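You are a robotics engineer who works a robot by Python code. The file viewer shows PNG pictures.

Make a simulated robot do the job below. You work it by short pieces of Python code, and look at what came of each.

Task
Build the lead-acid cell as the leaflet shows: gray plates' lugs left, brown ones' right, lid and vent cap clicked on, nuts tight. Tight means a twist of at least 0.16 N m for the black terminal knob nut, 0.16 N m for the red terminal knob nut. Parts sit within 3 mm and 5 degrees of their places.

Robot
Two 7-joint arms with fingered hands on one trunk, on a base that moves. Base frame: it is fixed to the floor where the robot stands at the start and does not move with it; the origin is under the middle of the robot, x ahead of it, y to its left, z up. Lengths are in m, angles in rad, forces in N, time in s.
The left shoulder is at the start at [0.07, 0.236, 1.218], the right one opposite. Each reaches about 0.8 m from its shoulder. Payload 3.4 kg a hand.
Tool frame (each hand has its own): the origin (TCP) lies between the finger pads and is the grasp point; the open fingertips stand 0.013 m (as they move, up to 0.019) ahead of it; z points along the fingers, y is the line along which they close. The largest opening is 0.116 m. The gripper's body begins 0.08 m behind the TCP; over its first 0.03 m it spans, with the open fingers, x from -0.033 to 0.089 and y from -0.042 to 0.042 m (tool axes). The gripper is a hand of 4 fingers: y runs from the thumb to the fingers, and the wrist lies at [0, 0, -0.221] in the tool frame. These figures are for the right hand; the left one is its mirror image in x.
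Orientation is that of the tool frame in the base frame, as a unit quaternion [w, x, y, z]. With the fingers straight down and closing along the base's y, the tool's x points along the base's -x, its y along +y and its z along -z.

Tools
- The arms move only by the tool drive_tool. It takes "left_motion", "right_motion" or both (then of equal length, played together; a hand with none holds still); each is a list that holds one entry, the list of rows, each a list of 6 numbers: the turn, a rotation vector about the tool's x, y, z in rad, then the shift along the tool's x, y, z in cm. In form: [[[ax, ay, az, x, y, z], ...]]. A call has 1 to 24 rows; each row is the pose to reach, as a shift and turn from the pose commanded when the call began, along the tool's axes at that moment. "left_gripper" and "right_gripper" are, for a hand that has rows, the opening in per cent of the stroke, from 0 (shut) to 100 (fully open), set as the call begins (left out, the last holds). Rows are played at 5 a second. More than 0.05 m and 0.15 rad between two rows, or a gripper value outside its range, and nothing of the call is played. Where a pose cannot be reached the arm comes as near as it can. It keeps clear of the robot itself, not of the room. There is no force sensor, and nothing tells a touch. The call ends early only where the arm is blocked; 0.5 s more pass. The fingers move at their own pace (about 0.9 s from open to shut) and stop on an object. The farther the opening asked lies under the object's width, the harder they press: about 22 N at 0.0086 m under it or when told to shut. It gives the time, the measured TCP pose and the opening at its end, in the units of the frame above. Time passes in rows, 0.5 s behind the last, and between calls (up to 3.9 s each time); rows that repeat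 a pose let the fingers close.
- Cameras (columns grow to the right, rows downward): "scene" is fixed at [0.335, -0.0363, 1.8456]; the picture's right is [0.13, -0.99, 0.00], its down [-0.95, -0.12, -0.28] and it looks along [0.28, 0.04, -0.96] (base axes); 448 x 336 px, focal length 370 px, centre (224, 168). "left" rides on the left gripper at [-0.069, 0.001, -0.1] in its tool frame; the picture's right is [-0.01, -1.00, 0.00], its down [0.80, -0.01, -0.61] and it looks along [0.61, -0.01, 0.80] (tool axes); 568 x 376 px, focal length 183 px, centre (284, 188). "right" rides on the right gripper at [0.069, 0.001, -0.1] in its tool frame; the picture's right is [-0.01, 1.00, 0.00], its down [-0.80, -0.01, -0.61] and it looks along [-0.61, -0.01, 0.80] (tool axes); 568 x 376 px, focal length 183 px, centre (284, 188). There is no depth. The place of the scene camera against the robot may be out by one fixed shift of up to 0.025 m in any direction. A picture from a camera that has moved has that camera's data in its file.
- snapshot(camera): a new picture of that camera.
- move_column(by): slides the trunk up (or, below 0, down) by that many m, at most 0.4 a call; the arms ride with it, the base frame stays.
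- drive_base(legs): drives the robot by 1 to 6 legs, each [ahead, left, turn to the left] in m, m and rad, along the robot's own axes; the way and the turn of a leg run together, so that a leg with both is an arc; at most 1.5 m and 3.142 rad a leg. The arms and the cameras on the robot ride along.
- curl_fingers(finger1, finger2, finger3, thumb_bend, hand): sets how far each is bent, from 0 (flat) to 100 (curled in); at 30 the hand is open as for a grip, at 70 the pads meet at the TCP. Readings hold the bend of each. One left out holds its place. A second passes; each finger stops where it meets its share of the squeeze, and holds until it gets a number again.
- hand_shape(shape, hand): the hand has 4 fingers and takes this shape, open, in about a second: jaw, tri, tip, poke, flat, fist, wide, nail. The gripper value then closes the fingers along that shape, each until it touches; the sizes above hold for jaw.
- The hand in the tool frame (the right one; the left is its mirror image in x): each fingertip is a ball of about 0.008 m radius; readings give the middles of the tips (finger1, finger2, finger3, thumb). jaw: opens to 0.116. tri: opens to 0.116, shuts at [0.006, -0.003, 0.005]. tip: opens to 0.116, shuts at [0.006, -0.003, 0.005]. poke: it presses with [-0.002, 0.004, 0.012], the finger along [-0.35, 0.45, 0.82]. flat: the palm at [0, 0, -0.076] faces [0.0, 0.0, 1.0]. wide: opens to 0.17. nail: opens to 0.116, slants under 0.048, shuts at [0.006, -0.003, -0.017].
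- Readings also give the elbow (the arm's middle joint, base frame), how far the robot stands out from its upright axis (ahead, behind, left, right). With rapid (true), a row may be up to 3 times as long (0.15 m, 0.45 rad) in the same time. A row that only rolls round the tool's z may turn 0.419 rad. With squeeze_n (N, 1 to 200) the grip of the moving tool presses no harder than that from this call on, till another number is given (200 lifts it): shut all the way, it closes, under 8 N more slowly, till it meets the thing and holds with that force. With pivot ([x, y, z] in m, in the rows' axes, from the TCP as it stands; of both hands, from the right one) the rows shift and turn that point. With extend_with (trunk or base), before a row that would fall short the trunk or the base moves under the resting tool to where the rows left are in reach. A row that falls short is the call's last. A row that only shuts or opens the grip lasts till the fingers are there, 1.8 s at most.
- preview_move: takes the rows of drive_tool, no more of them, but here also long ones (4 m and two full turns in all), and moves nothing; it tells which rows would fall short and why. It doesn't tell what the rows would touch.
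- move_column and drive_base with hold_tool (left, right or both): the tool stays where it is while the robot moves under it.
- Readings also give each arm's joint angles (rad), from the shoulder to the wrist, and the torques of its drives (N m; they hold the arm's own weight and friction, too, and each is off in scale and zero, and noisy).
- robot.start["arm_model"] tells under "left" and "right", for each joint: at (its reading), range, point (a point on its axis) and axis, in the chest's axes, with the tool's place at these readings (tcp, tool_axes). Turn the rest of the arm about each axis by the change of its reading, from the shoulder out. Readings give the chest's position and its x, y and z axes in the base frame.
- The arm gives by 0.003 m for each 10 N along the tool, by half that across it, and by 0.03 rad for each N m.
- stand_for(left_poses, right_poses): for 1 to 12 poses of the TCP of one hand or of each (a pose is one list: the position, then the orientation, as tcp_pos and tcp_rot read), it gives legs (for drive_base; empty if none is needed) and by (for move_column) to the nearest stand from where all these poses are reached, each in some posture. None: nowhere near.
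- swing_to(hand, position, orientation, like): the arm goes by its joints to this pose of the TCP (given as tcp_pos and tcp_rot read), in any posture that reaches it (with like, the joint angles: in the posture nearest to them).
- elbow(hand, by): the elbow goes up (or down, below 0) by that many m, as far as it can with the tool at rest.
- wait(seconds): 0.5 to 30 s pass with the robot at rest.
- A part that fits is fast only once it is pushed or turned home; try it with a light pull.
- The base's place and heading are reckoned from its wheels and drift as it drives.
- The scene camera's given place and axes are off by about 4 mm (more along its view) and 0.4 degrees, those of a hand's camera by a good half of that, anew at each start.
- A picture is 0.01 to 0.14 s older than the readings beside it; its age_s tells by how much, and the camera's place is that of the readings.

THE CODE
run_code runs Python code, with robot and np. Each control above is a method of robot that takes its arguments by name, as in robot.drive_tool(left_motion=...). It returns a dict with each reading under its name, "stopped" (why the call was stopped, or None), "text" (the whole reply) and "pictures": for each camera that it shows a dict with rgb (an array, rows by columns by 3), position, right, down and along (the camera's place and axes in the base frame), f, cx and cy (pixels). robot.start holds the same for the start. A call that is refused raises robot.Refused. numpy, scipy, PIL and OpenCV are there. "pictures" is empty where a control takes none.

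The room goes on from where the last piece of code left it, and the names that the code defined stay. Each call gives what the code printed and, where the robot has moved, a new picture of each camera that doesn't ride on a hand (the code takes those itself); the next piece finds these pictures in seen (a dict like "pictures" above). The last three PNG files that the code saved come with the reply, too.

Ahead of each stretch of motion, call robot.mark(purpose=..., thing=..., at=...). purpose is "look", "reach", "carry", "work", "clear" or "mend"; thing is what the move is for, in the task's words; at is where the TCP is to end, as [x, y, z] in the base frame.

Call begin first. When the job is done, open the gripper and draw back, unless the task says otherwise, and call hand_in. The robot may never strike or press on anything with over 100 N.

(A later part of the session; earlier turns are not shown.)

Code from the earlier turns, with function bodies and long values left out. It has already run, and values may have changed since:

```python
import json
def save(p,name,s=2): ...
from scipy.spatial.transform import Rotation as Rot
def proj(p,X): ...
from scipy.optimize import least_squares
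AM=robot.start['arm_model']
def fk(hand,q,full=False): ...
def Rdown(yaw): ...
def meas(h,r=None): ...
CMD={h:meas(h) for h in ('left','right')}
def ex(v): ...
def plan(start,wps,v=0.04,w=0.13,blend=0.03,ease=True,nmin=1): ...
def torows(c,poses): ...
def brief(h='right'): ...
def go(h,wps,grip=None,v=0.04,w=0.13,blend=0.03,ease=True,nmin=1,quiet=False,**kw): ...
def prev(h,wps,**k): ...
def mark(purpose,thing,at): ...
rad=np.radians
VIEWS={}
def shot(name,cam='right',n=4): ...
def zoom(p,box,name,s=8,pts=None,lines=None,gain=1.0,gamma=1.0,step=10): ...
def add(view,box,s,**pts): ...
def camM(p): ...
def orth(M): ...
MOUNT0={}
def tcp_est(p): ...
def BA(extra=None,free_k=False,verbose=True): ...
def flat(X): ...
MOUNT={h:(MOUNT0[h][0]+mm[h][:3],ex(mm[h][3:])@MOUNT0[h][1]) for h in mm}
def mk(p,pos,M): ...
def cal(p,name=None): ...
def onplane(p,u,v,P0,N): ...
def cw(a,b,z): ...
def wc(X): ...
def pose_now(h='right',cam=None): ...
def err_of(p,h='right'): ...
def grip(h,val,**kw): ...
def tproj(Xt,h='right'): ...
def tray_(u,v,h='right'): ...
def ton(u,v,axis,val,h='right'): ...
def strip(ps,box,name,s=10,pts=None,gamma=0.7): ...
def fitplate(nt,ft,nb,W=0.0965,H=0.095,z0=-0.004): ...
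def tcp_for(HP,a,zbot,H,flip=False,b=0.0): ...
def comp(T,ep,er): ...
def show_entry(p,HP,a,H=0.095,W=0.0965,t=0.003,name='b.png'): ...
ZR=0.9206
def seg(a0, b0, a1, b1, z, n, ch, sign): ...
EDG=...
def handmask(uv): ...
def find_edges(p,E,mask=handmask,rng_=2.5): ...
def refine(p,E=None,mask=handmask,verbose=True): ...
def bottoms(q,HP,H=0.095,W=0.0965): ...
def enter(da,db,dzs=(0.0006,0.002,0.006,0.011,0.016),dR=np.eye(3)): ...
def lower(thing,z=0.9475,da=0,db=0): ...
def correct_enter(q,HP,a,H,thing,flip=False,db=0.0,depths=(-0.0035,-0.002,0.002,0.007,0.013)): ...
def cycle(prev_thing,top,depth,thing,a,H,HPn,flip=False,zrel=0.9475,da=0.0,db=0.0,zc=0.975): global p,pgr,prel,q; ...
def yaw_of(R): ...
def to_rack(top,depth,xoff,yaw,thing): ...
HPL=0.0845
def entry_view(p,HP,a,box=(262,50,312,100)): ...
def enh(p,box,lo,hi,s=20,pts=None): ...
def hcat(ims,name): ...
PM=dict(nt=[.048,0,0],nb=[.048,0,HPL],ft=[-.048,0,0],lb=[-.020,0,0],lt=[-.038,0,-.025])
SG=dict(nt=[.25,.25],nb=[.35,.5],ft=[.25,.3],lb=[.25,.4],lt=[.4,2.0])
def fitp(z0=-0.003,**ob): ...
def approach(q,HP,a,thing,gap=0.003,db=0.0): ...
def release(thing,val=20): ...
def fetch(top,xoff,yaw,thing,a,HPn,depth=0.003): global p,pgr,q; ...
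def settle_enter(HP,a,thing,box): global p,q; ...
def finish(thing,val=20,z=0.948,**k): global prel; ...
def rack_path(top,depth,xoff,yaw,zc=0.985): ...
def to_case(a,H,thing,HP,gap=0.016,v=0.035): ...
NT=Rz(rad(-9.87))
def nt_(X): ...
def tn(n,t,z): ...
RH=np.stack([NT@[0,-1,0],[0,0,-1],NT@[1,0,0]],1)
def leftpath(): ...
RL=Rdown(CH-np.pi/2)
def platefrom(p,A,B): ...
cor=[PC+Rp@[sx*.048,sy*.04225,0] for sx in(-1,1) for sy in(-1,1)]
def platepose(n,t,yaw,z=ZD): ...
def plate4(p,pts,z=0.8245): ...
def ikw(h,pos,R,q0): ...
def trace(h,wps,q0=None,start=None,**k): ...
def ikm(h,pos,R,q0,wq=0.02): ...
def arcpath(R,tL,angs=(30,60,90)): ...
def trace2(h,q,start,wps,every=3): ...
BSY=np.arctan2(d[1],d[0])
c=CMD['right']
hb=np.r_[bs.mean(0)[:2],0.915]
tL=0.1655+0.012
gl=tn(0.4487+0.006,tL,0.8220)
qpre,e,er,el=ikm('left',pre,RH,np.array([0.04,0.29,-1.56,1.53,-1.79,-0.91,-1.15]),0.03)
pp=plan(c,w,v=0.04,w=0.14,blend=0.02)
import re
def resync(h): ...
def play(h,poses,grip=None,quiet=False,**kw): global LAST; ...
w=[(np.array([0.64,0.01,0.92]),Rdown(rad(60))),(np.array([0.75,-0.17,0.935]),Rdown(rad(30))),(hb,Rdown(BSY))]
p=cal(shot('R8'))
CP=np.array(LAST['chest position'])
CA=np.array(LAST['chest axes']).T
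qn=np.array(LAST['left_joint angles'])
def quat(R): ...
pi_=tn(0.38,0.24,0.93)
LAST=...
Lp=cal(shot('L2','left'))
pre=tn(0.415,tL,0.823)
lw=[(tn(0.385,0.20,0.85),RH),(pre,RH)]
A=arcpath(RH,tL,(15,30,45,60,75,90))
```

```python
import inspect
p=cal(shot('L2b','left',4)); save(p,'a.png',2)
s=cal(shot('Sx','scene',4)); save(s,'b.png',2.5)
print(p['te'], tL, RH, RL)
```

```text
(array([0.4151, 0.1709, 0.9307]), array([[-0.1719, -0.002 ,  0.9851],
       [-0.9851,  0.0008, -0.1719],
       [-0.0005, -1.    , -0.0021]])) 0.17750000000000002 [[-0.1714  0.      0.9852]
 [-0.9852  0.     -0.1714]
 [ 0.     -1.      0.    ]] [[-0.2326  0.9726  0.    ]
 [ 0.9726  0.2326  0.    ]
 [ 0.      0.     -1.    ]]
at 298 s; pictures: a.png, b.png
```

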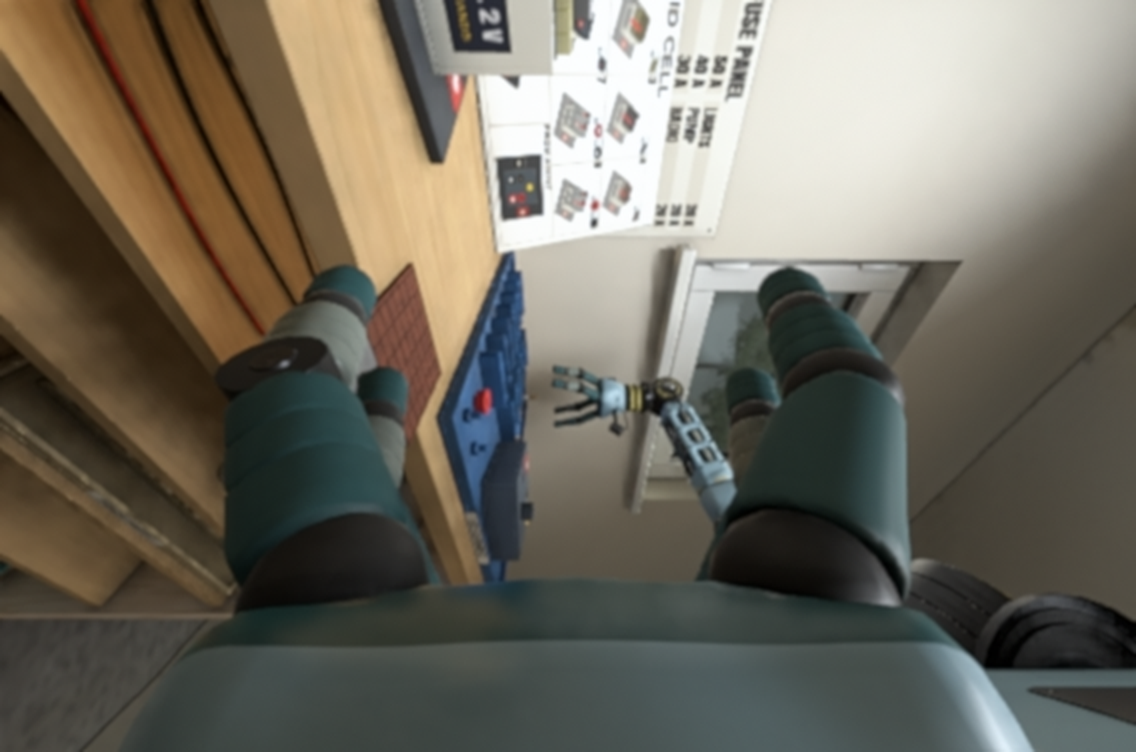

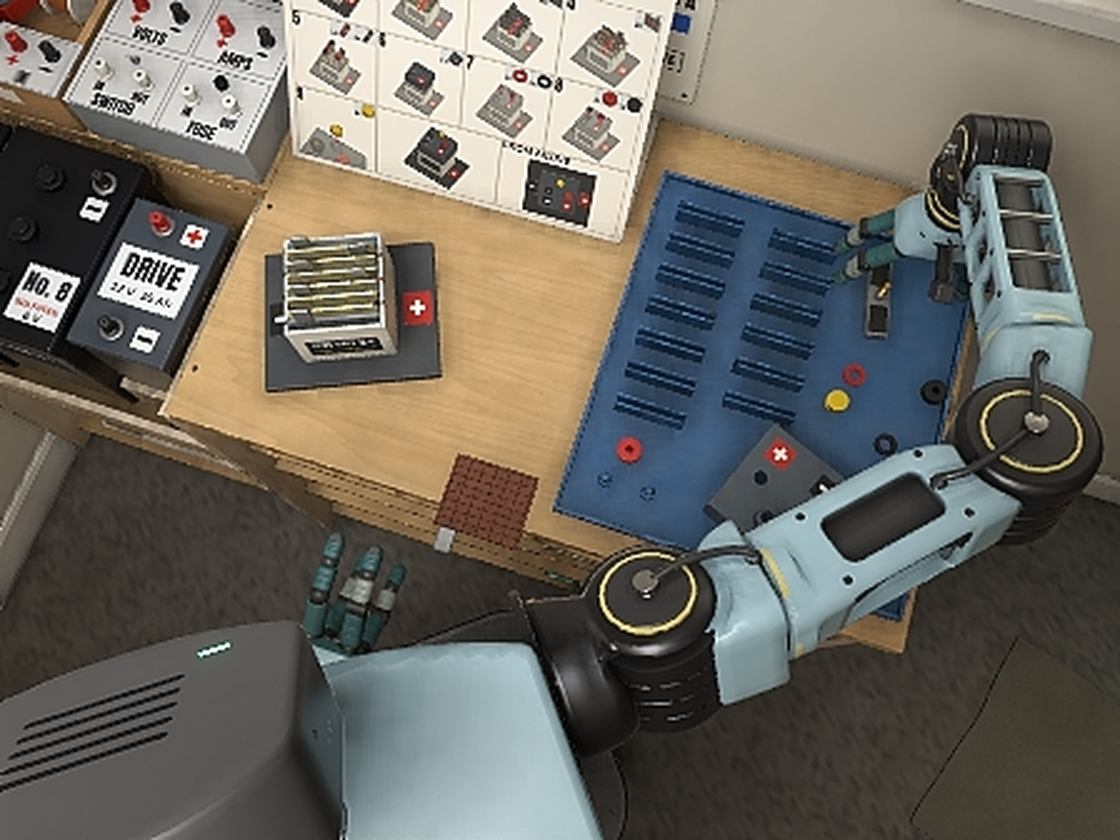

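```python
pre=tn(0.415,tL,0.823)
lw=[(tn(0.385,0.20,0.85),RH),(pre,RH,0.02)]
prev('left',lw)
mark('mend','fallen brown plate',pre)
go('left',lw,grip=30,v=0.03,blend=0.02)
p=cal(shot('L3','left',6)); save(p,'a.png',2)
print(nt_(p['te'][0]), p['tips'])
```

```text
7 every row is in reach
left fingertips at the last pose, as now bent (base frame): [[0.447, 0.122, 0.757], [0.441, 0.084, 0.757], [0.441, 0.084, 0.889], [0.447, 0.122, 0.889]]
left t 300.5 pos [0.437  0.1032 0.8239] err mm [-2.3 -0.5  0.9] rot err deg [0.01 0.11 0.11] gap 0.0337 q [-0.035, 0.375, -1.58, 1.602, -1.866, -0.96, -1.145] chestz 1.2172 stopped None
[0.4127 0.177  0.8225] [[-0.0193  0.0261  0.005 ]
 [ 0.0194  0.0256  0.0054]
 [ 0.0191 -0.0252  0.0053]
 [-0.0185 -0.0241  0.0049]]
at 300 s; pictures: scene, a.png
```

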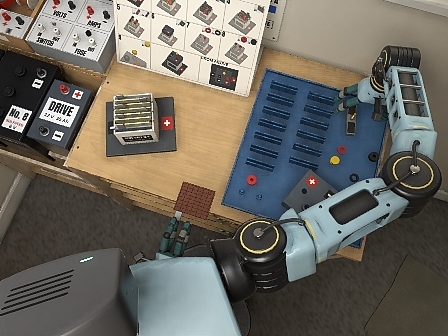

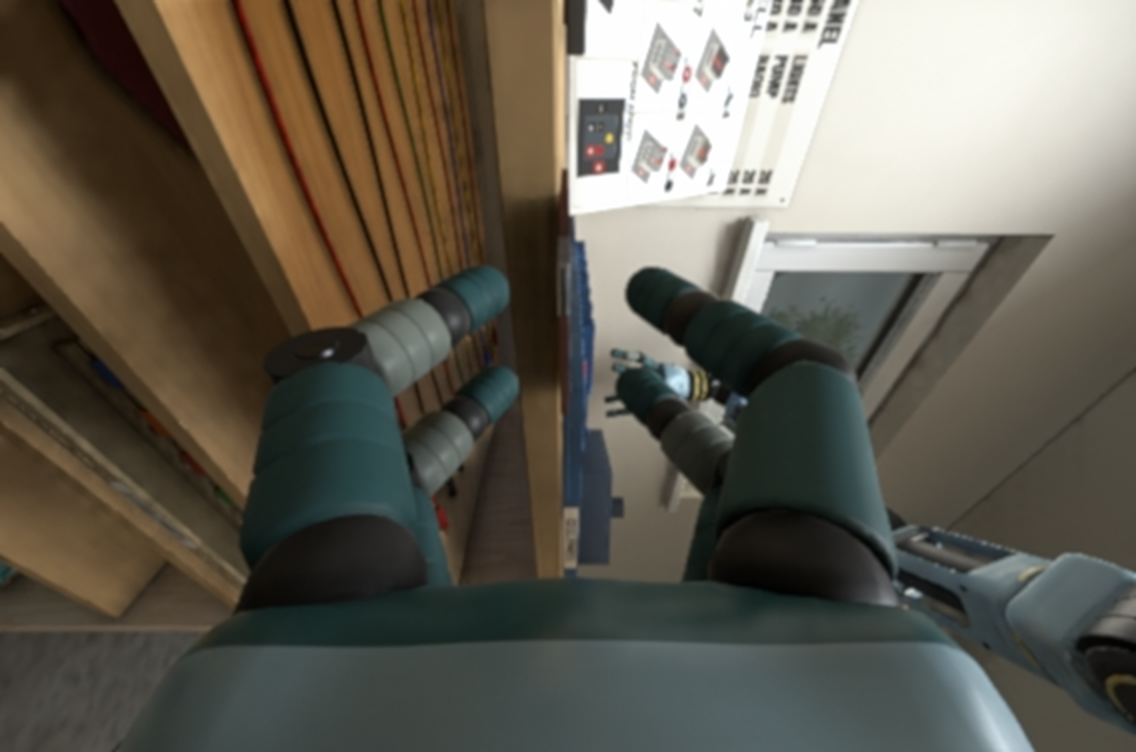

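```python
p=VIEWS['L3'];pc=cal(p)
pts=proj(pc,[tn(0.449,0.1655+.048,0.8215),tn(0.534,0.1655+.048,0.8215),tn(0.449,0.1655-.048,0.8215),tn(0.424,0.1655+.036,0.8215),tn(0.424,0.1655+.022,0.8215),tn(0.4733,0.26,0.819),tn(0.4733,0.05,0.819)])
print(pts)
zoom(p,(235,70,330,230),'a.png',6,gamma=0.7,pts=pts)
for u in (279,281,283,285): print(u,[np.round(nt_(onplane(pc,u,v,tn(0.449,0,0),NT[:,0])),4) for v in (120,200)])
```

```text
[[282.0508  99.8068]
 [282.792   81.335 ]
 [281.9579 203.4978]
 [281.6603 130.1568]
 [281.6672 150.9088]
 [278.5432  11.6797]
 [280.2257 228.6325]]
279 [array([0.449 , 0.1999, 0.8193]), array([0.449 , 0.1221, 0.8186])]
281 [array([0.449 , 0.1999, 0.8207]), array([0.449 , 0.1222, 0.8205])]
283 [array([0.449 , 0.1999, 0.8222]), array([0.449 , 0.1222, 0.8225])]
285 [array([0.449 , 0.1999, 0.8237]), array([0.449 , 0.1222, 0.8245])]
at 300 s; pictures: a.png
```

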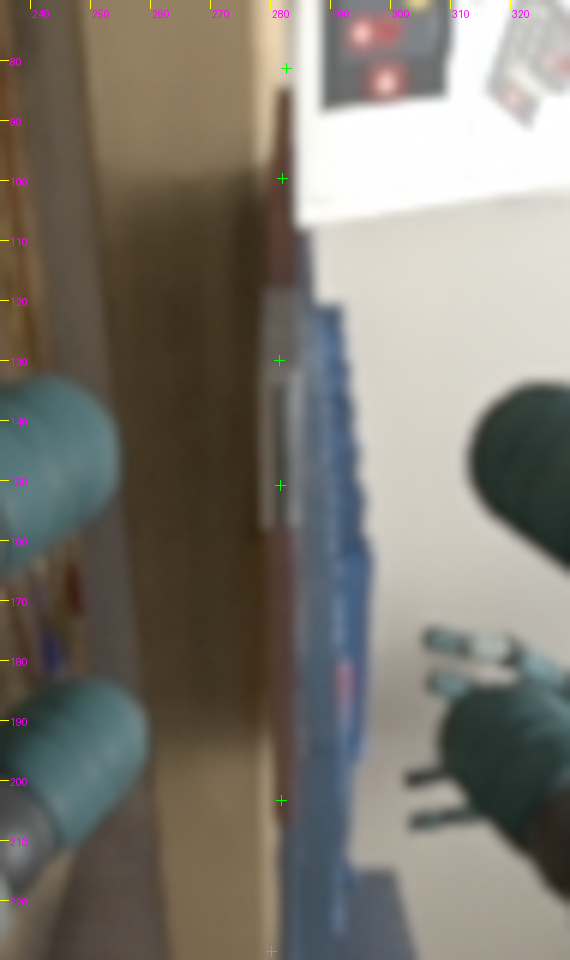

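```python
print(tproj(p['tips'],'left'))
gl=tn(0.458,tL-0.001,0.8223)
mark('mend','fallen brown plate',gl)
go('left',[(gl,RH)],grip=18,v=0.014)
p=cal(shot('L4','left',6)); save(p,'a.png',2)
print(nt_(p['te'][0]), p['tips'])
pts=np.r_[proj(p,[tn(0.449,0.1655+.048,0.8215),tn(0.534,0.1655+.048,0.8215),tn(0.449,0.1655-.048,0.8215),tn(0.424,0.1655+.036,0.8215),tn(0.424,0.1655+.022,0.8215)]),tproj(p['tips'],'left')]
zoom(p,(235,70,330,260),'b.png',5,gamma=0.7,pts=pts)
```

```text
[[240.1395 142.0232]
 [248.2192 191.3779]
 [317.0905 191.4469]
 [322.6035 143.8133]]
left t 302.0 pos [0.48   0.0951 0.821 ] err mm [-1.5 -0.3 -1.3] rot err deg [ 0.01  0.11 -0.11] gap 0.0196 q [0.012, 0.279, -1.536, 1.522, -1.822, -0.897, -1.145] chestz 1.2181 stopped None
[0.4561 0.1754 0.8205] [[-0.0192  0.0187  0.0055]
 [ 0.0186  0.0186  0.0045]
 [ 0.0193 -0.0185  0.0051]
 [-0.0193 -0.0181  0.0055]]
at 302 s; pictures: scene, a.png, b.png
```

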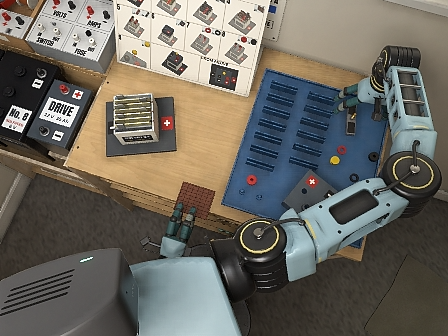

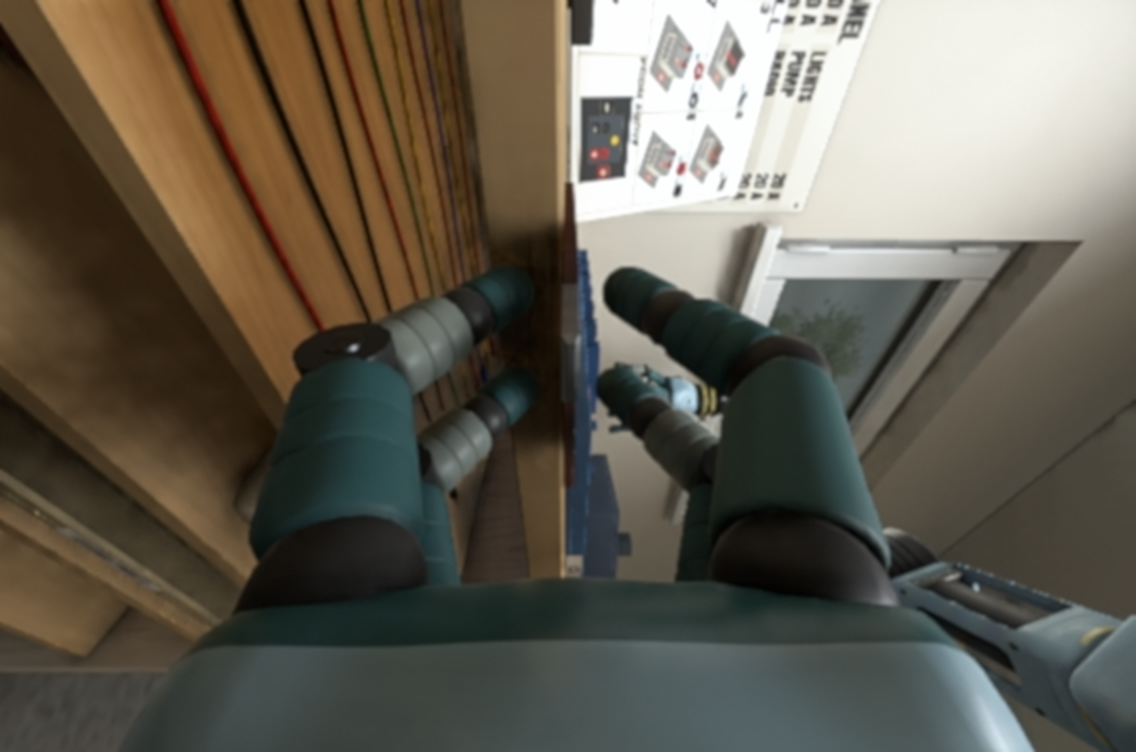

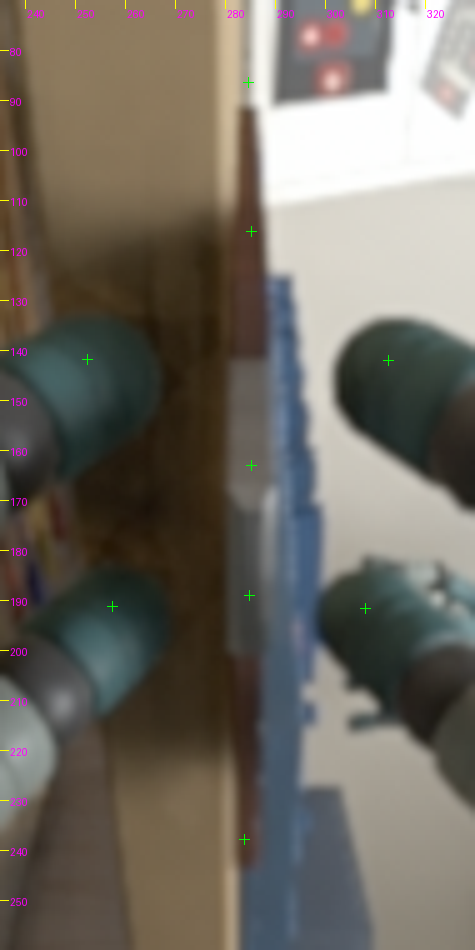

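```python
p0,R0_=CMD['left']
piv=p0+NT@[0.078,0,0]
A=[(piv+NT@ex([0,rad(a),0])@np.array([-0.078,0,0]),NT@ex([0,rad(a),0])@NT.T@RH) for a in range(10,91,10)]
up=(A[-1][0]+[0,0,0.03],A[-1][1])
print(up)
prev('left',A+[up],blend=0.005,v=0.015,w=0.11)
mark('mend','fallen brown plate',p0)
grip('left',0)
p=cal(shot('L5','left',6)); save(p,'a.png',2)
print(nt_(p['te'][0]), p['tips'])
zoom(p,(235,70,330,260),'b.png',5,gamma=0.7)
```

```text
(array([0.5583, 0.082 , 0.9303]), array([[-0.1714, -0.9852,  0.    ],
       [-0.9852,  0.1714, -0.    ],
       [-0.    , -0.    , -1.    ]]))
19 every row is in reach
left fingertips at the last pose, as now bent (base frame): [[0.544, 0.104, 0.925], [0.537, 0.066, 0.925], [0.573, 0.06, 0.925], [0.579, 0.098, 0.925]]
left t 303.5 pos [0.4806 0.094  0.8227] err mm [-0.9 -1.4  0.4] rot err deg [ 0.01  0.11 -0.11] gap 0.0 q [0.012, 0.279, -1.536, 1.524, -1.82, -0.897, -1.148] chestz 1.2182 stopped None
[0.4573 0.1756 0.8219] [[-0.0195  0.0066  0.0046]
 [ 0.0188  0.0077  0.0038]
 [ 0.0184 -0.0068  0.0042]
 [-0.0182 -0.0075  0.0041]]
at 303 s; pictures: scene, a.png, b.png
```

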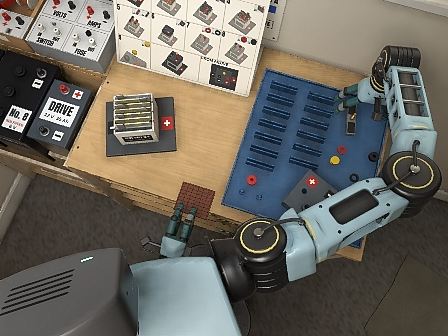

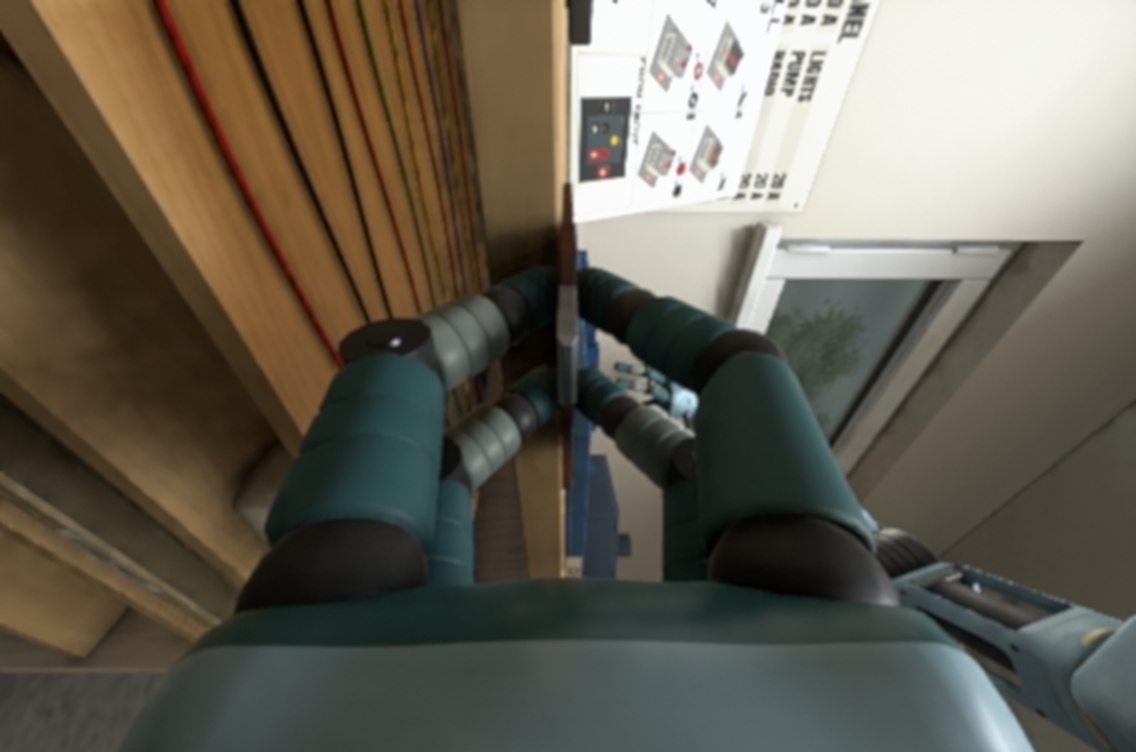

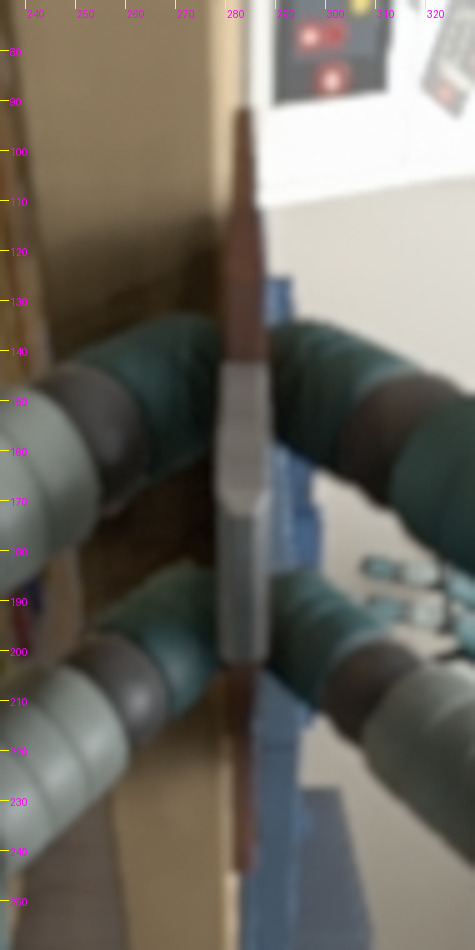

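```python
mark('mend','fallen brown plate',up[0])
go('left',A+[up],blend=0.005,v=0.015,w=0.11)
p=cal(shot('L6','left',6)); save(p,'a.png',2)
print(p['te'][0], p['tips'])
hcat([enh(VIEWS['L5'],(255,70,315,260),10,200,5),enh(p,(255,70,315,260),10,200,5)],'b.png')
```

```text
left t 308.6 pos [0.5584 0.0826 0.9297] err mm [ 0.1  0.6 -0.6] rot err deg [ 0.3  -0.35  0.05] gap 0.0 q [1.145, -0.323, -1.435, 1.339, 1.101, -1.726, -2.224] chestz 1.2164 stopped None
[0.5581 0.0827 0.9294] [[-0.0195  0.0066  0.0046]
 [ 0.0188  0.0077  0.0038]
 [ 0.0184 -0.0068  0.0042]
 [-0.0195 -0.006   0.0035]]
at 309 s; pictures: scene, a.png, b.png
```

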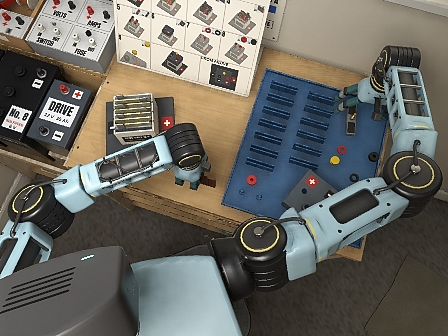

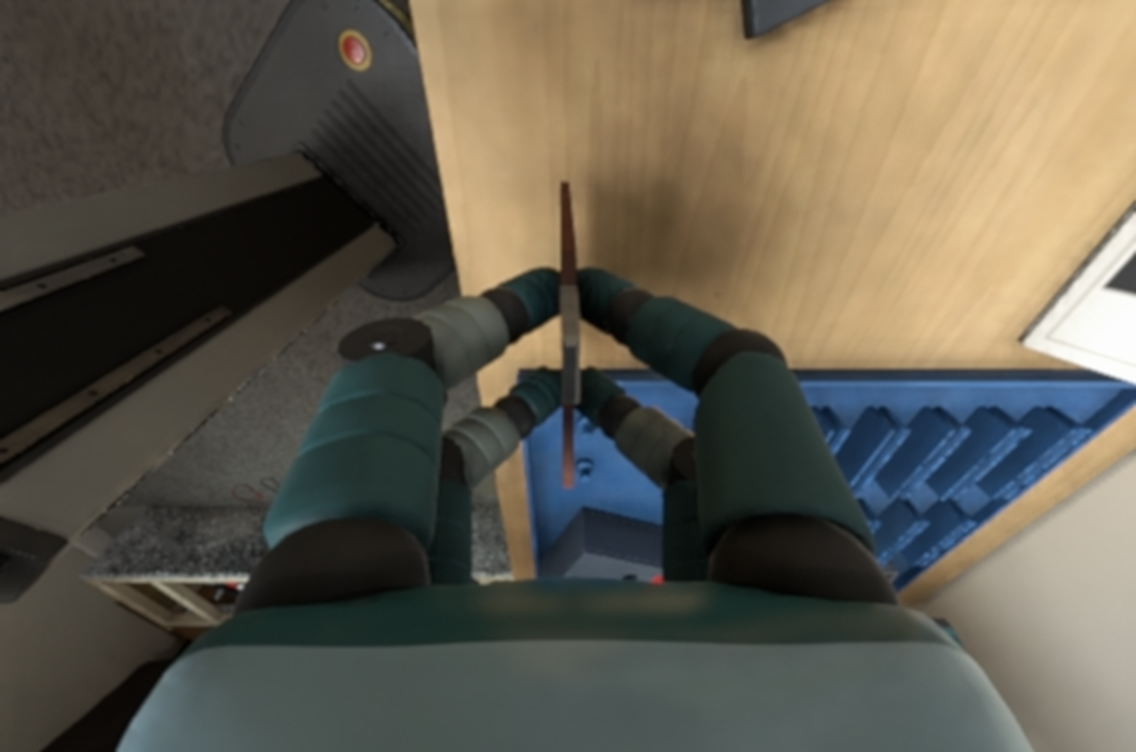

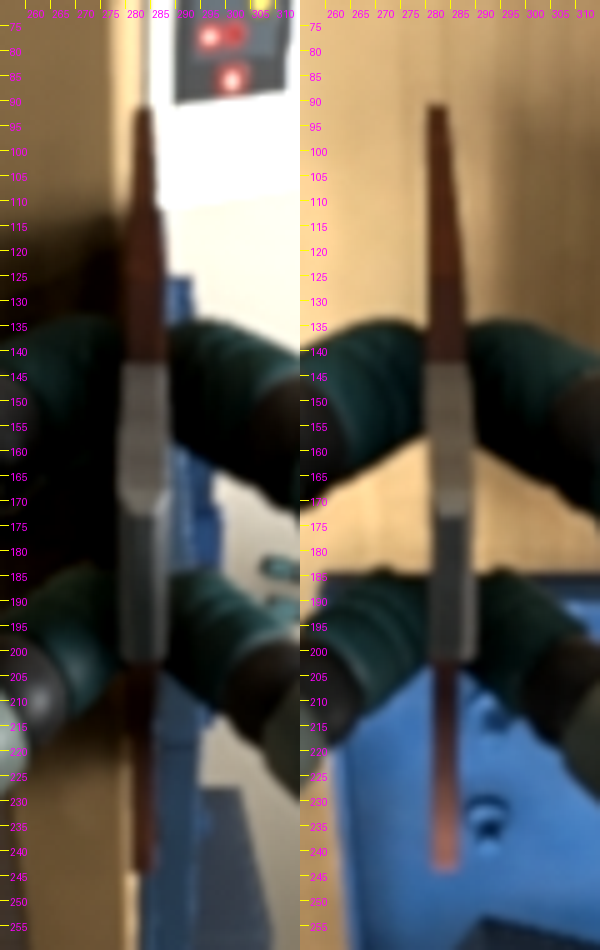

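```python
print(np.degrees(yaw_of(CMD['left'][1])))
wl=[(np.array([0.565,0.095,1.01]),Rdown(rad(130))),(np.array([0.61,0.165,1.05]),Rdown(rad(205))),(cw(-0.028,-0.012,1.05),RL),(cw(-0.028,-0.012,1.016),RL,0.012)]
prev('left',wl,v=0.03,w=0.14,blend=0.015)
print(len(plan(CMD['left'],wl,v=0.03,w=0.14,blend=0.015)))
trace2('left',np.array(LAST['left_joint angles']),CMD['left'],wl)
print(AM['left']['range'])
print(PM,SG)
```

```text
80.13000000000002
24 left hand would fall short: row 20, 21, 22, 23, 24 (row 20: joint 7 at its end (1 is at the shoulder); short by 0.005 m and 2.723 rad; another posture of the arm reaches the last pose; with extend_with the robot looks for a place from which the rows are in reach)
left fingertips at the last pose, as now bent (base frame): [[0.692, 0.234, 1.012], [0.683, 0.271, 1.012], [0.669, 0.268, 1.012], [0.679, 0.231, 1.012]]
30
   0 0.0 0.0 [ 1.26 -0.32 -1.51  1.32  1.25 -1.64 -2.17] [ 0.31  0.12 -0.07]
   3 0.0 0.0 [ 1.48 -0.3  -1.59  1.34  1.48 -1.56 -1.78] [ 0.32  0.13 -0.02]
   6 0.0 0.0 [ 1.63 -0.29 -1.6   1.35  1.64 -1.53 -1.41] [0.32 0.13 0.02]
   9 0.0 0.0 [ 1.72 -0.25 -1.63  1.33  1.73 -1.51 -1.07] [0.32 0.14 0.04]
   12 0.0 0.0 [ 1.77 -0.22 -1.65  1.31  1.79 -1.51 -0.75] [0.32 0.15 0.05]
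   15 0.0 0.0 [ 1.8  -0.19 -1.66  1.27  1.83 -1.51 -0.43] [0.32 0.16 0.06]
   18 0.0 0.0 [ 1.82 -0.17 -1.68  1.21  1.86 -1.52 -0.13] [0.32 0.16 0.06]
   21 0.0 0.0 [ 1.81 -0.17 -1.7   1.11  1.86 -1.53  0.16] [0.32 0.16 0.06]
   24 0.0 0.0 [ 1.79 -0.18 -1.71  0.99  1.85 -1.55  0.45] [0.33 0.16 0.06]
   27 0.0 0.0 [ 1.77 -0.21 -1.71  0.84  1.83 -1.57  0.72] [0.32 0.15 0.05]
   30 0.0 0.0 [ 1.7  -0.2  -1.7   0.84  1.77 -1.54  0.76] [0.33 0.15 0.03]
max step 0.15
[[-1.15192, 2.96706], [-0.40143, 2.56563], [-2.56563, 2.56563], [0.03491, 2.51327], [-2.86234, 2.86234], [-2.00713, 2.00713], [-3.00197, 3.00197]]
{'nt': [0.048, 0, 0], 'nb': [0.048, 0, 0.0845], 'ft': [-0.048, 0, 0], 'lb': [-0.02, 0, 0], 'lt': [-0.038, 0, -0.025]} {'nt': [0.25, 0.25], 'nb': [0.35, 0.5], 'ft': [0.25, 0.3], 'lb': [0.25, 0.4], 'lt': [0.4, 2.0]}
at 309 s; pictures: scene
```

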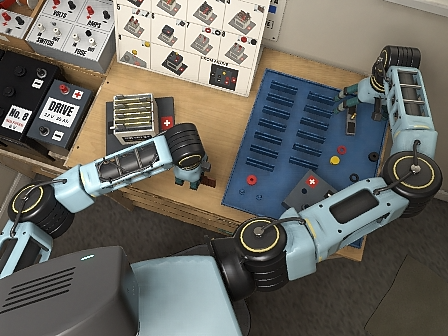

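```python
mark('carry','brown plate',wl[-1][0])
ok=go('left',wl[:2],v=0.03,w=0.14,blend=0.015)
if ok:
    prev('left',wl[2:],v=0.03,w=0.14,blend=0.015)
    ok=go('left',wl[2:],v=0.03,w=0.14,blend=0.012)
p=cal(shot('L7','left',8)); save(p,'a.png',2)
print(wc(p['te'][0]), p['tips'])
hcat([enh(VIEWS['L6'],(255,70,315,260),10,200,5),enh(p,(255,70,315,260),10,200,5)],'b.png')
```

```text
left t 313.1 pos [0.6112 0.1651 1.0487] err mm [ 1.2  0.1 -1.3] rot err deg [0.11 0.02 0.07] gap 0.0 q [1.566, -0.182, -1.379, 1.258, 1.503, -1.752, -0.209] chestz 1.2149 stopped None
15 every row is in reach
left fingertips at the last pose, as now bent (base frame): [[0.692, 0.234, 1.012], [0.682, 0.271, 1.012], [0.669, 0.268, 1.012], [0.678, 0.231, 1.011]]
left t 316.7 pos [0.6799 0.2504 1.015 ] err mm [-0.8 -0.5 -1. ] rot err deg [-0.09  0.07 -0.13] gap 0.0 q [1.524, -0.185, -1.401, 0.887, 1.426, -1.676, 0.787] chestz 1.2171 stopped None
[-0.0296 -0.0127  1.0151] [[-0.019   0.0063  0.0039]
 [ 0.0189  0.0066  0.0046]
 [ 0.0184 -0.0068  0.0042]
 [-0.0185 -0.0069  0.0051]]
at 317 s; pictures: scene, a.png, b.png
```

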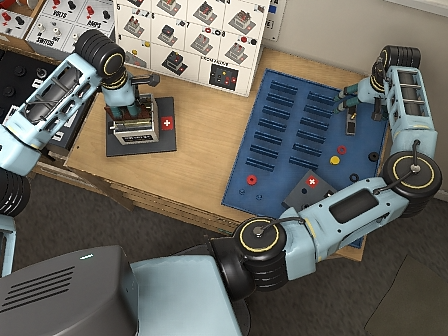

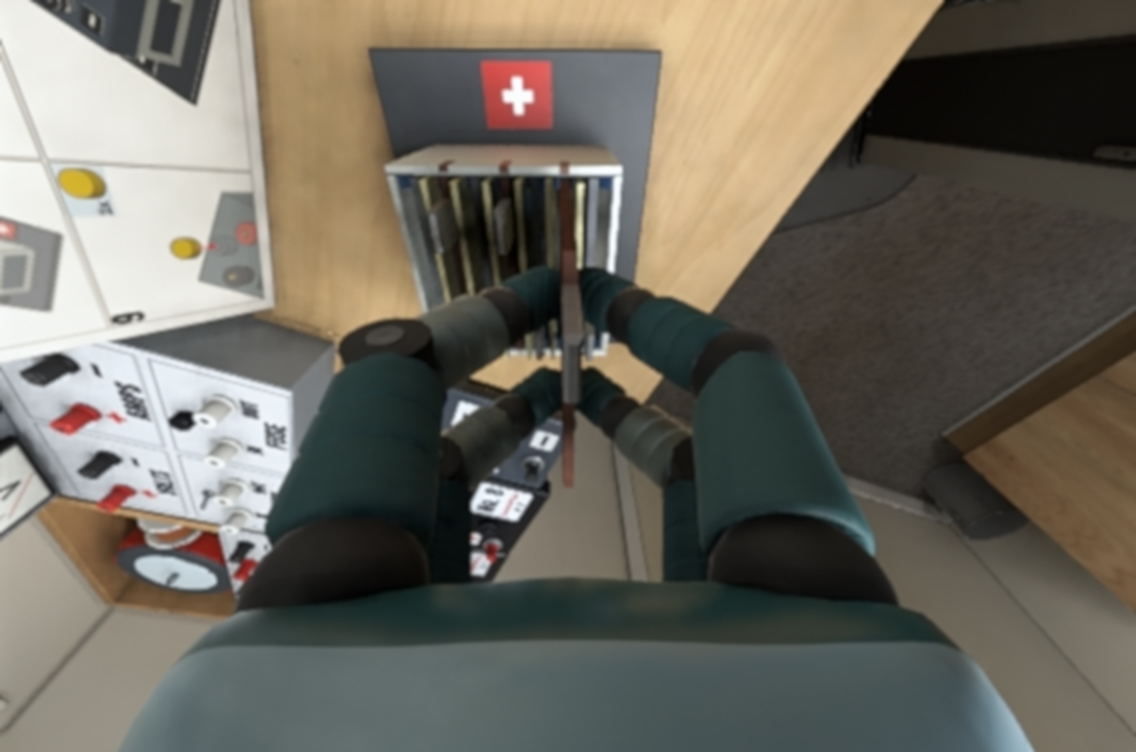

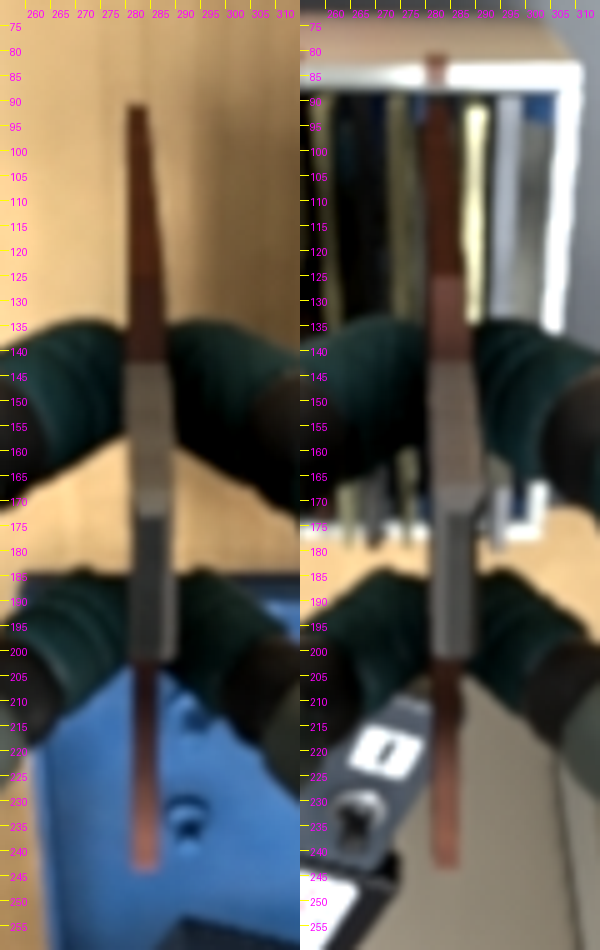

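```python
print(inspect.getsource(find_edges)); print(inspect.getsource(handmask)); print(EDG[:3], len(EDG)); print(MOUNT['left'],MOUNT0['left'],MOUNT['right'],MOUNT0['right'])
p=cal(VIEWS['L7'])
cor=[cw(a,b,z) for a,b,z in [(-.055,-.053,ZR),(.055,-.053,ZR),(-.051,-.049,ZR),(.051,-.049,ZR),(-.055,.053,ZR),(-.084,-.0995,.8325),(.084,-.0995,.8325),(-.028,-.053,ZR),(0,-.053,ZR),(.028,-.053,ZR)]]
zoom(p,(175,15,345,190),'a.png',6,gamma=0.8,pts=proj(p,cor))
print(proj(p,cor))
zoom(p,(262,72,312,146),'b.png',14,gamma=0.6,step=5)
zoom(VIEWS['L6'],(262,82,312,250),'c.png',6,gamma=0.8,step=5)
```

```text
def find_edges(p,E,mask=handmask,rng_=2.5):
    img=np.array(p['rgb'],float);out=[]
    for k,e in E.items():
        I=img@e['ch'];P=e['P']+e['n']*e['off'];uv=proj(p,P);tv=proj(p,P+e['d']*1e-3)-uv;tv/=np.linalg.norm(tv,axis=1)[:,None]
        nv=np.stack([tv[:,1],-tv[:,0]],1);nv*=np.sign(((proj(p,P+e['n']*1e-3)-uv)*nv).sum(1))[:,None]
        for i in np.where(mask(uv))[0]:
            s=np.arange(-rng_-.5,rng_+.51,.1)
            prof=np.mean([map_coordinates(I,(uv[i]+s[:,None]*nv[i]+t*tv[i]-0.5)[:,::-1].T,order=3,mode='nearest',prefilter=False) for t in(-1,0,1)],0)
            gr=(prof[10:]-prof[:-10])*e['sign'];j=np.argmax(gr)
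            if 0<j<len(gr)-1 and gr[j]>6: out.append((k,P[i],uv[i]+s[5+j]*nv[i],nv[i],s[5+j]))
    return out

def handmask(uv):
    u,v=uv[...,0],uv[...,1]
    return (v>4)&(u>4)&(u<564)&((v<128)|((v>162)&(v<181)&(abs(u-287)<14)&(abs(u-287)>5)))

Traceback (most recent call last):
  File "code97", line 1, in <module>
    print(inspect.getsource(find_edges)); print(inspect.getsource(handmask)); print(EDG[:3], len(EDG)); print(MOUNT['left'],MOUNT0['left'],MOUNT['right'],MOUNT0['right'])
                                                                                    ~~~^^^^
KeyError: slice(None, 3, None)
at 317 s; pictures: none, as the robot has not moved
```

```python
print({k:(len(e['P']),e['off'],np.round(wc(e['P'][0]),4),np.round(wc(e['P'][-1]),4)) for k,e in EDG.items()}); print(MOUNT['left'],MOUNT0['left'],MOUNT['right'],MOUNT0['right'])
p=cal(VIEWS['L7'])
cor=[cw(a,b,z) for a,b,z in [(-.055,-.053,ZR),(.055,-.053,ZR),(-.051,-.049,ZR),(.051,-.049,ZR),(-.055,.053,ZR),(-.084,-.0995,.8325),(.084,-.0995,.8325),(-.028,-.053,ZR),(0,-.053,ZR),(.028,-.053,ZR)]]
zoom(p,(175,15,345,190),'a.png',6,gamma=0.8,pts=proj(p,cor))
print(proj(p,cor))
zoom(p,(262,72,312,146),'b.png',14,gamma=0.6,step=5)
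zoom(VIEWS['L6'],(262,82,312,250),'c.png',6,gamma=0.8,step=5)
```

```text
{'rimR1': (5, -3.912374264971144e-17, array([-0.024 , -0.053 ,  0.9206]), array([-0.004 , -0.053 ,  0.9206])), 'rimR2': (5, -6.460391418279646e-05, array([ 0.004 , -0.053 ,  0.9206]), array([ 0.024 , -0.053 ,  0.9206])), 'rimR3': (4, -6.470371168259932e-05, array([ 0.032 , -0.053 ,  0.9206]), array([ 0.05  , -0.053 ,  0.9206])), 'rimR4': (4, -9.661932357024752e-05, array([-0.05  , -0.053 ,  0.9206]), array([-0.032 , -0.053 ,  0.9206])), 'rimB': (16, 8.273191382525354e-05, array([ 0.055 , -0.048 ,  0.9206]), array([0.055 , 0.048 , 0.9206])), 'rimF': (16, 1.5346413249784235e-16, array([-0.055 ,  0.048 ,  0.9206]), array([-0.055 , -0.048 ,  0.9206])), 'rimL': (20, -0.00014039795296125283, array([0.05  , 0.053 , 0.9206]), array([-0.05  ,  0.053 ,  0.9206])), 'baseR': (16, 0.0007387272161612846, array([-0.08  , -0.0995,  0.8325]), array([ 0.08  , -0.0995,  0.8325])), 'baseB': (8, 0.0015060133542277058, array([ 0.084 , -0.095 ,  0.8325]), array([ 0.084 , -0.05  ,  0.8325])), 'baseF': (8, 0.0010986055458616808, array([-0.084 , -0.05  ,  0.8325]), array([-0.084 , -0.095 ,  0.8325])), 'sqR': (5, -0.0002914528719015775, array([-0.016 , -0.095 ,  0.8325]), array([ 0.016 , -0.095 ,  0.8325])), 'sqL': (5, -0.0009014124580441076, array([ 0.016 , -0.061 ,  0.8325]), array([-0.016 , -0.061 ,  0.8325])), 'sqB': (5, 0.0005420245294629816, array([ 0.02  , -0.092 ,  0.8325]), array([ 0.02  , -0.064 ,  0.8325])), 'sqF': (5, 0.00040469032314609124, array([-0.02  , -0.064 ,  0.8325]), array([-0.02  , -0.092 ,  0.8325]))}
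(array([-0.0654, -0.    , -0.1002]), array([[-0.007 ,  0.7917,  0.6109],
       [-1.    , -0.0045, -0.0056],
       [-0.0017, -0.611 ,  0.7917]])) (array([-0.0684,  0.0002, -0.0995]), array([[-0.009 ,  0.7951,  0.6064],
       [-1.    , -0.0071, -0.0055],
       [-0.0001, -0.6064,  0.7951]])) (array([ 0.0668, -0.001 , -0.0998]), array([[-0.0082, -0.7954, -0.606 ],
       [ 0.9999, -0.0022, -0.0106],
       [ 0.0071, -0.6061,  0.7954]])) (array([ 0.0683,  0.0009, -0.1002]), array([[-0.0086, -0.7954, -0.606 ],
       [ 1.    , -0.0071, -0.0049],
       [-0.0004, -0.606 ,  0.7955]]))
[[310.5033  81.0509]
 [191.3127  80.512 ]
 [305.8526  85.9224]
 [196.9011  85.4483]
 [302.8195 176.2472]
 [330.2791  23.5439]
 [184.045   22.5918]
 [281.338   80.919 ]
 [251.0304  80.782 ]
 [220.6593  80.6447]]
at 317 s; pictures: a.png, b.png, c.png
```

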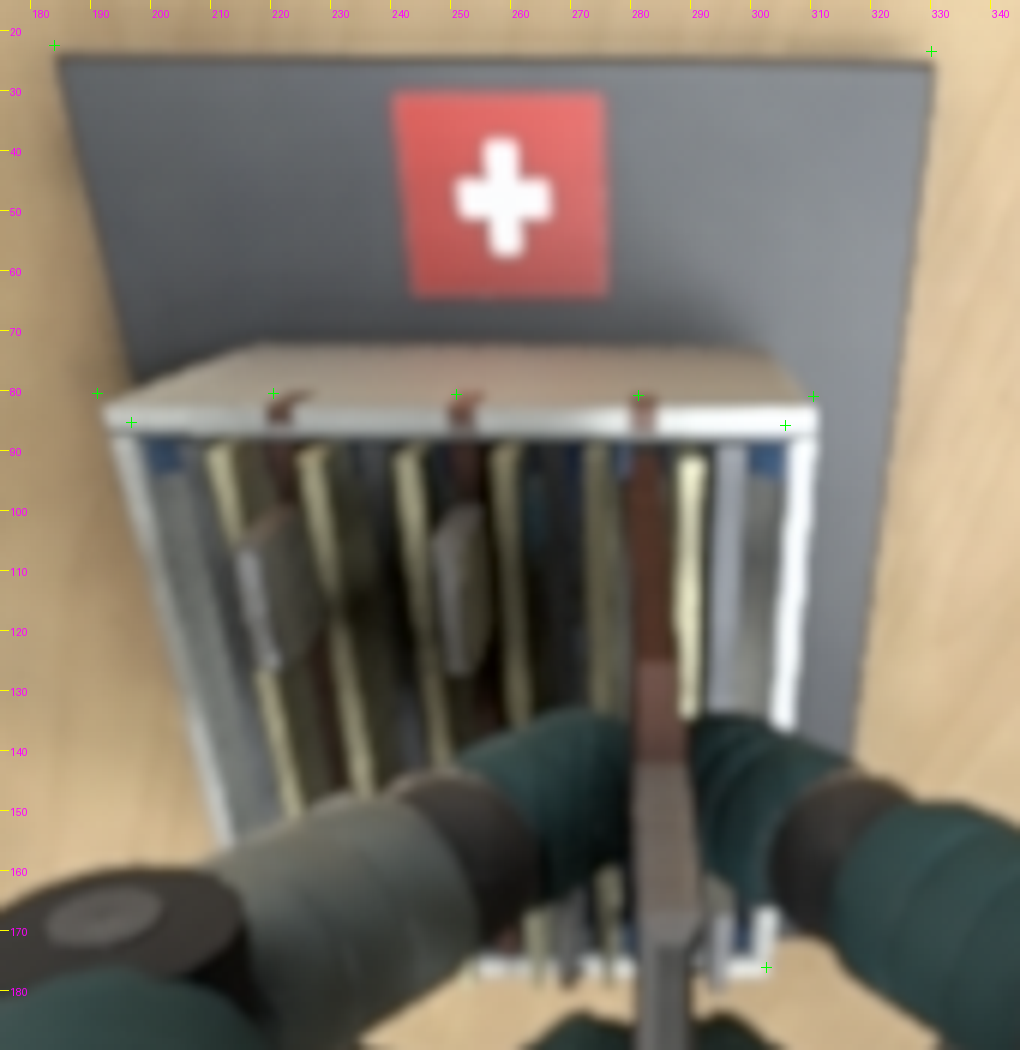

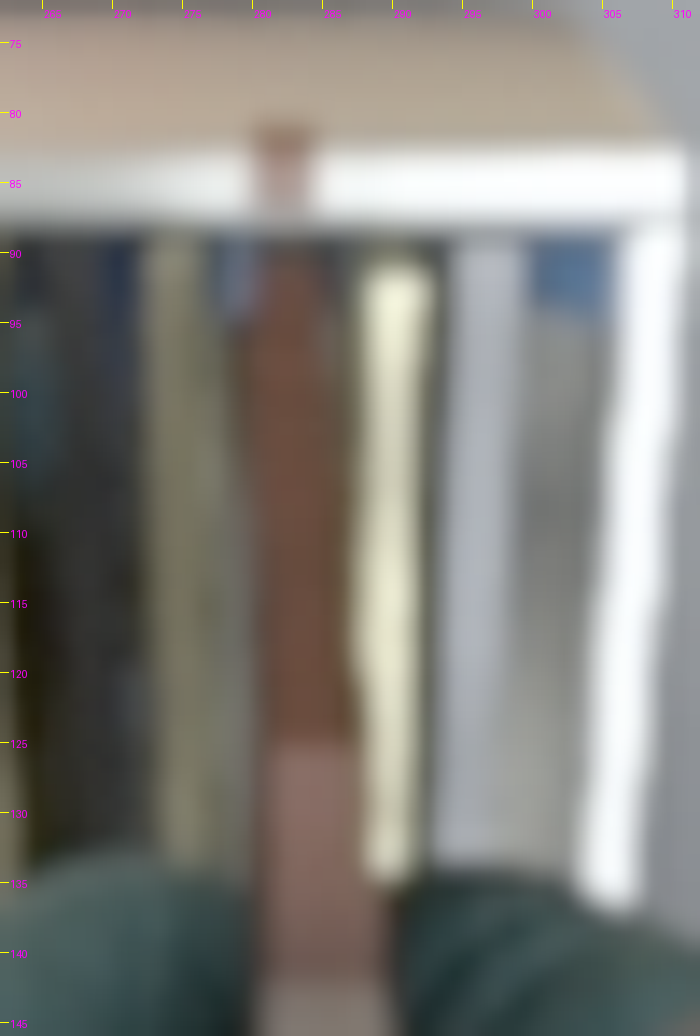

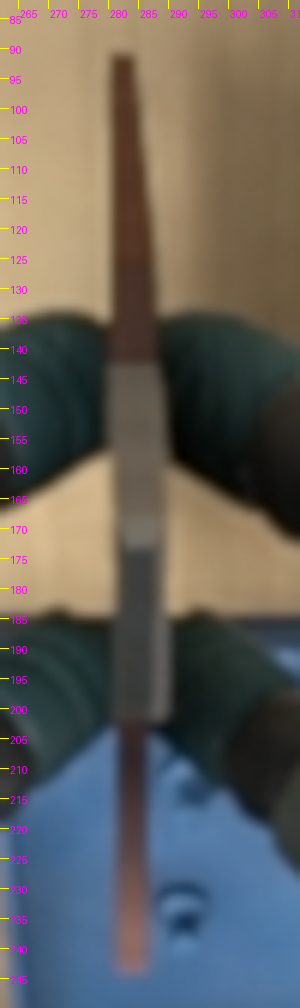

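```python
p=VIEWS['L7'];tp,TR=tcp_est(p);mp0,mR0=MOUNT0['left']
MOUNT['left']=(mp0+[0.001,0,0],mR0)
for it in range(3):
    q=cal(p);ob=find_edges(q,EDG,handmask,3.5);P_=np.array([o[1] for o in ob]);U=np.array([o[2] for o in ob]);N=np.array([o[3] for o in ob])
    def camx(x): return mk(p,tp+TR@(mp0+x[:3]),TR@ex(x[3:])@mR0)
    s=least_squares(lambda x:np.r_[((proj(camx(x),P_)-U)*N).sum(1)/0.4,x[:3]/0.002,x[3:]/0.005],np.zeros(6),x_scale=1e-3,loss='soft_l1')
    MOUNT['left']=(mp0+s.x[:3],ex(s.x[3:])@mR0);print(len(ob),np.round(s.x[:3]*1e3,2),np.round(np.degrees(s.x[3:]),2),0.4*np.sqrt(np.mean(s.fun[:-6]**2)))
q=cal(p)
zoom(q,(175,15,345,190),'a.png',6,gamma=0.8,pts=proj(q,cor))
print(tproj(VIEWS['L4']['tips'],'left'))
PML={'nt':[-.048,0,0],'nb':[-.048,0,.0845],'ft':[.048,0,0],'lb':[-.038,0,0],'lt':[-.020,0,-.025]}
SGL={'nt':[.3,.3],'nb':[.35,.4],'ft':[.3,.4],'lb':[.3,.5],'lt':[.5,2.]}
def fitl(z0=-0.007,**ob):
    P=np.array([PML[k] for k in ob]);U=np.array(list(ob.values()));Sg=np.array([SGL[k] for k in ob])
    def f(x): return np.r_[((tproj(x[:3]+P@ex(x[3:]).T,'left')-U)/Sg).ravel(),(x[2]-z0)/0.002,x[4]/0.015]
    s=least_squares(f,[0,0,z0,0,0,0],x_scale=1e-3);x=s.x
    print('top mm',np.round(x[:3]*1000,2),'rot deg',np.round(np.degrees(x[3:]),2),'res',np.round(s.fun,1))
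    return x[:3],ex(x[3:])
HL=fitl(nb=(282.6,91.0),nt=(284.4,125.1),lb=(284.9,142.2),lt=(285.5,201.7),ft=(284.1,243.3))
print(bottoms(q,HL,HPL,.096),err_of(q,'left'))
```

```text
83 [1.92 0.98 0.44] [0.21 0.19 0.21] 0.17239112189285488
86 [2.05 1.07 0.46] [0.23 0.16 0.19] 0.3499355036429029
86 [1.97 1.04 0.46] [0.22 0.17 0.2 ] 0.3486077465611057
[[254.2306 144.8123]
 [259.0344 193.9233]
 [309.6608 194.2271]
 [314.6722 144.8657]]
top mm [11.81  0.25 -8.33] rot deg [-0.81 -0.25 -0.19] res [ 0.   0.4  0.9 -1.6 -1.1  3.   0.  -0.3  0.2 -0.6 -0.7 -0.3]
[array([-28.4,  46.6, 938.7]), array([-28.3, -49.4, 939.2]), array([ -29.3,   47.1, 1023.2]), array([ -29.2,  -48.9, 1023.7])] (array([-0.0014, -0.0011, -0.0009]), array([-0.0018,  0.0024, -0.0025]))
at 317 s; pictures: a.png
```

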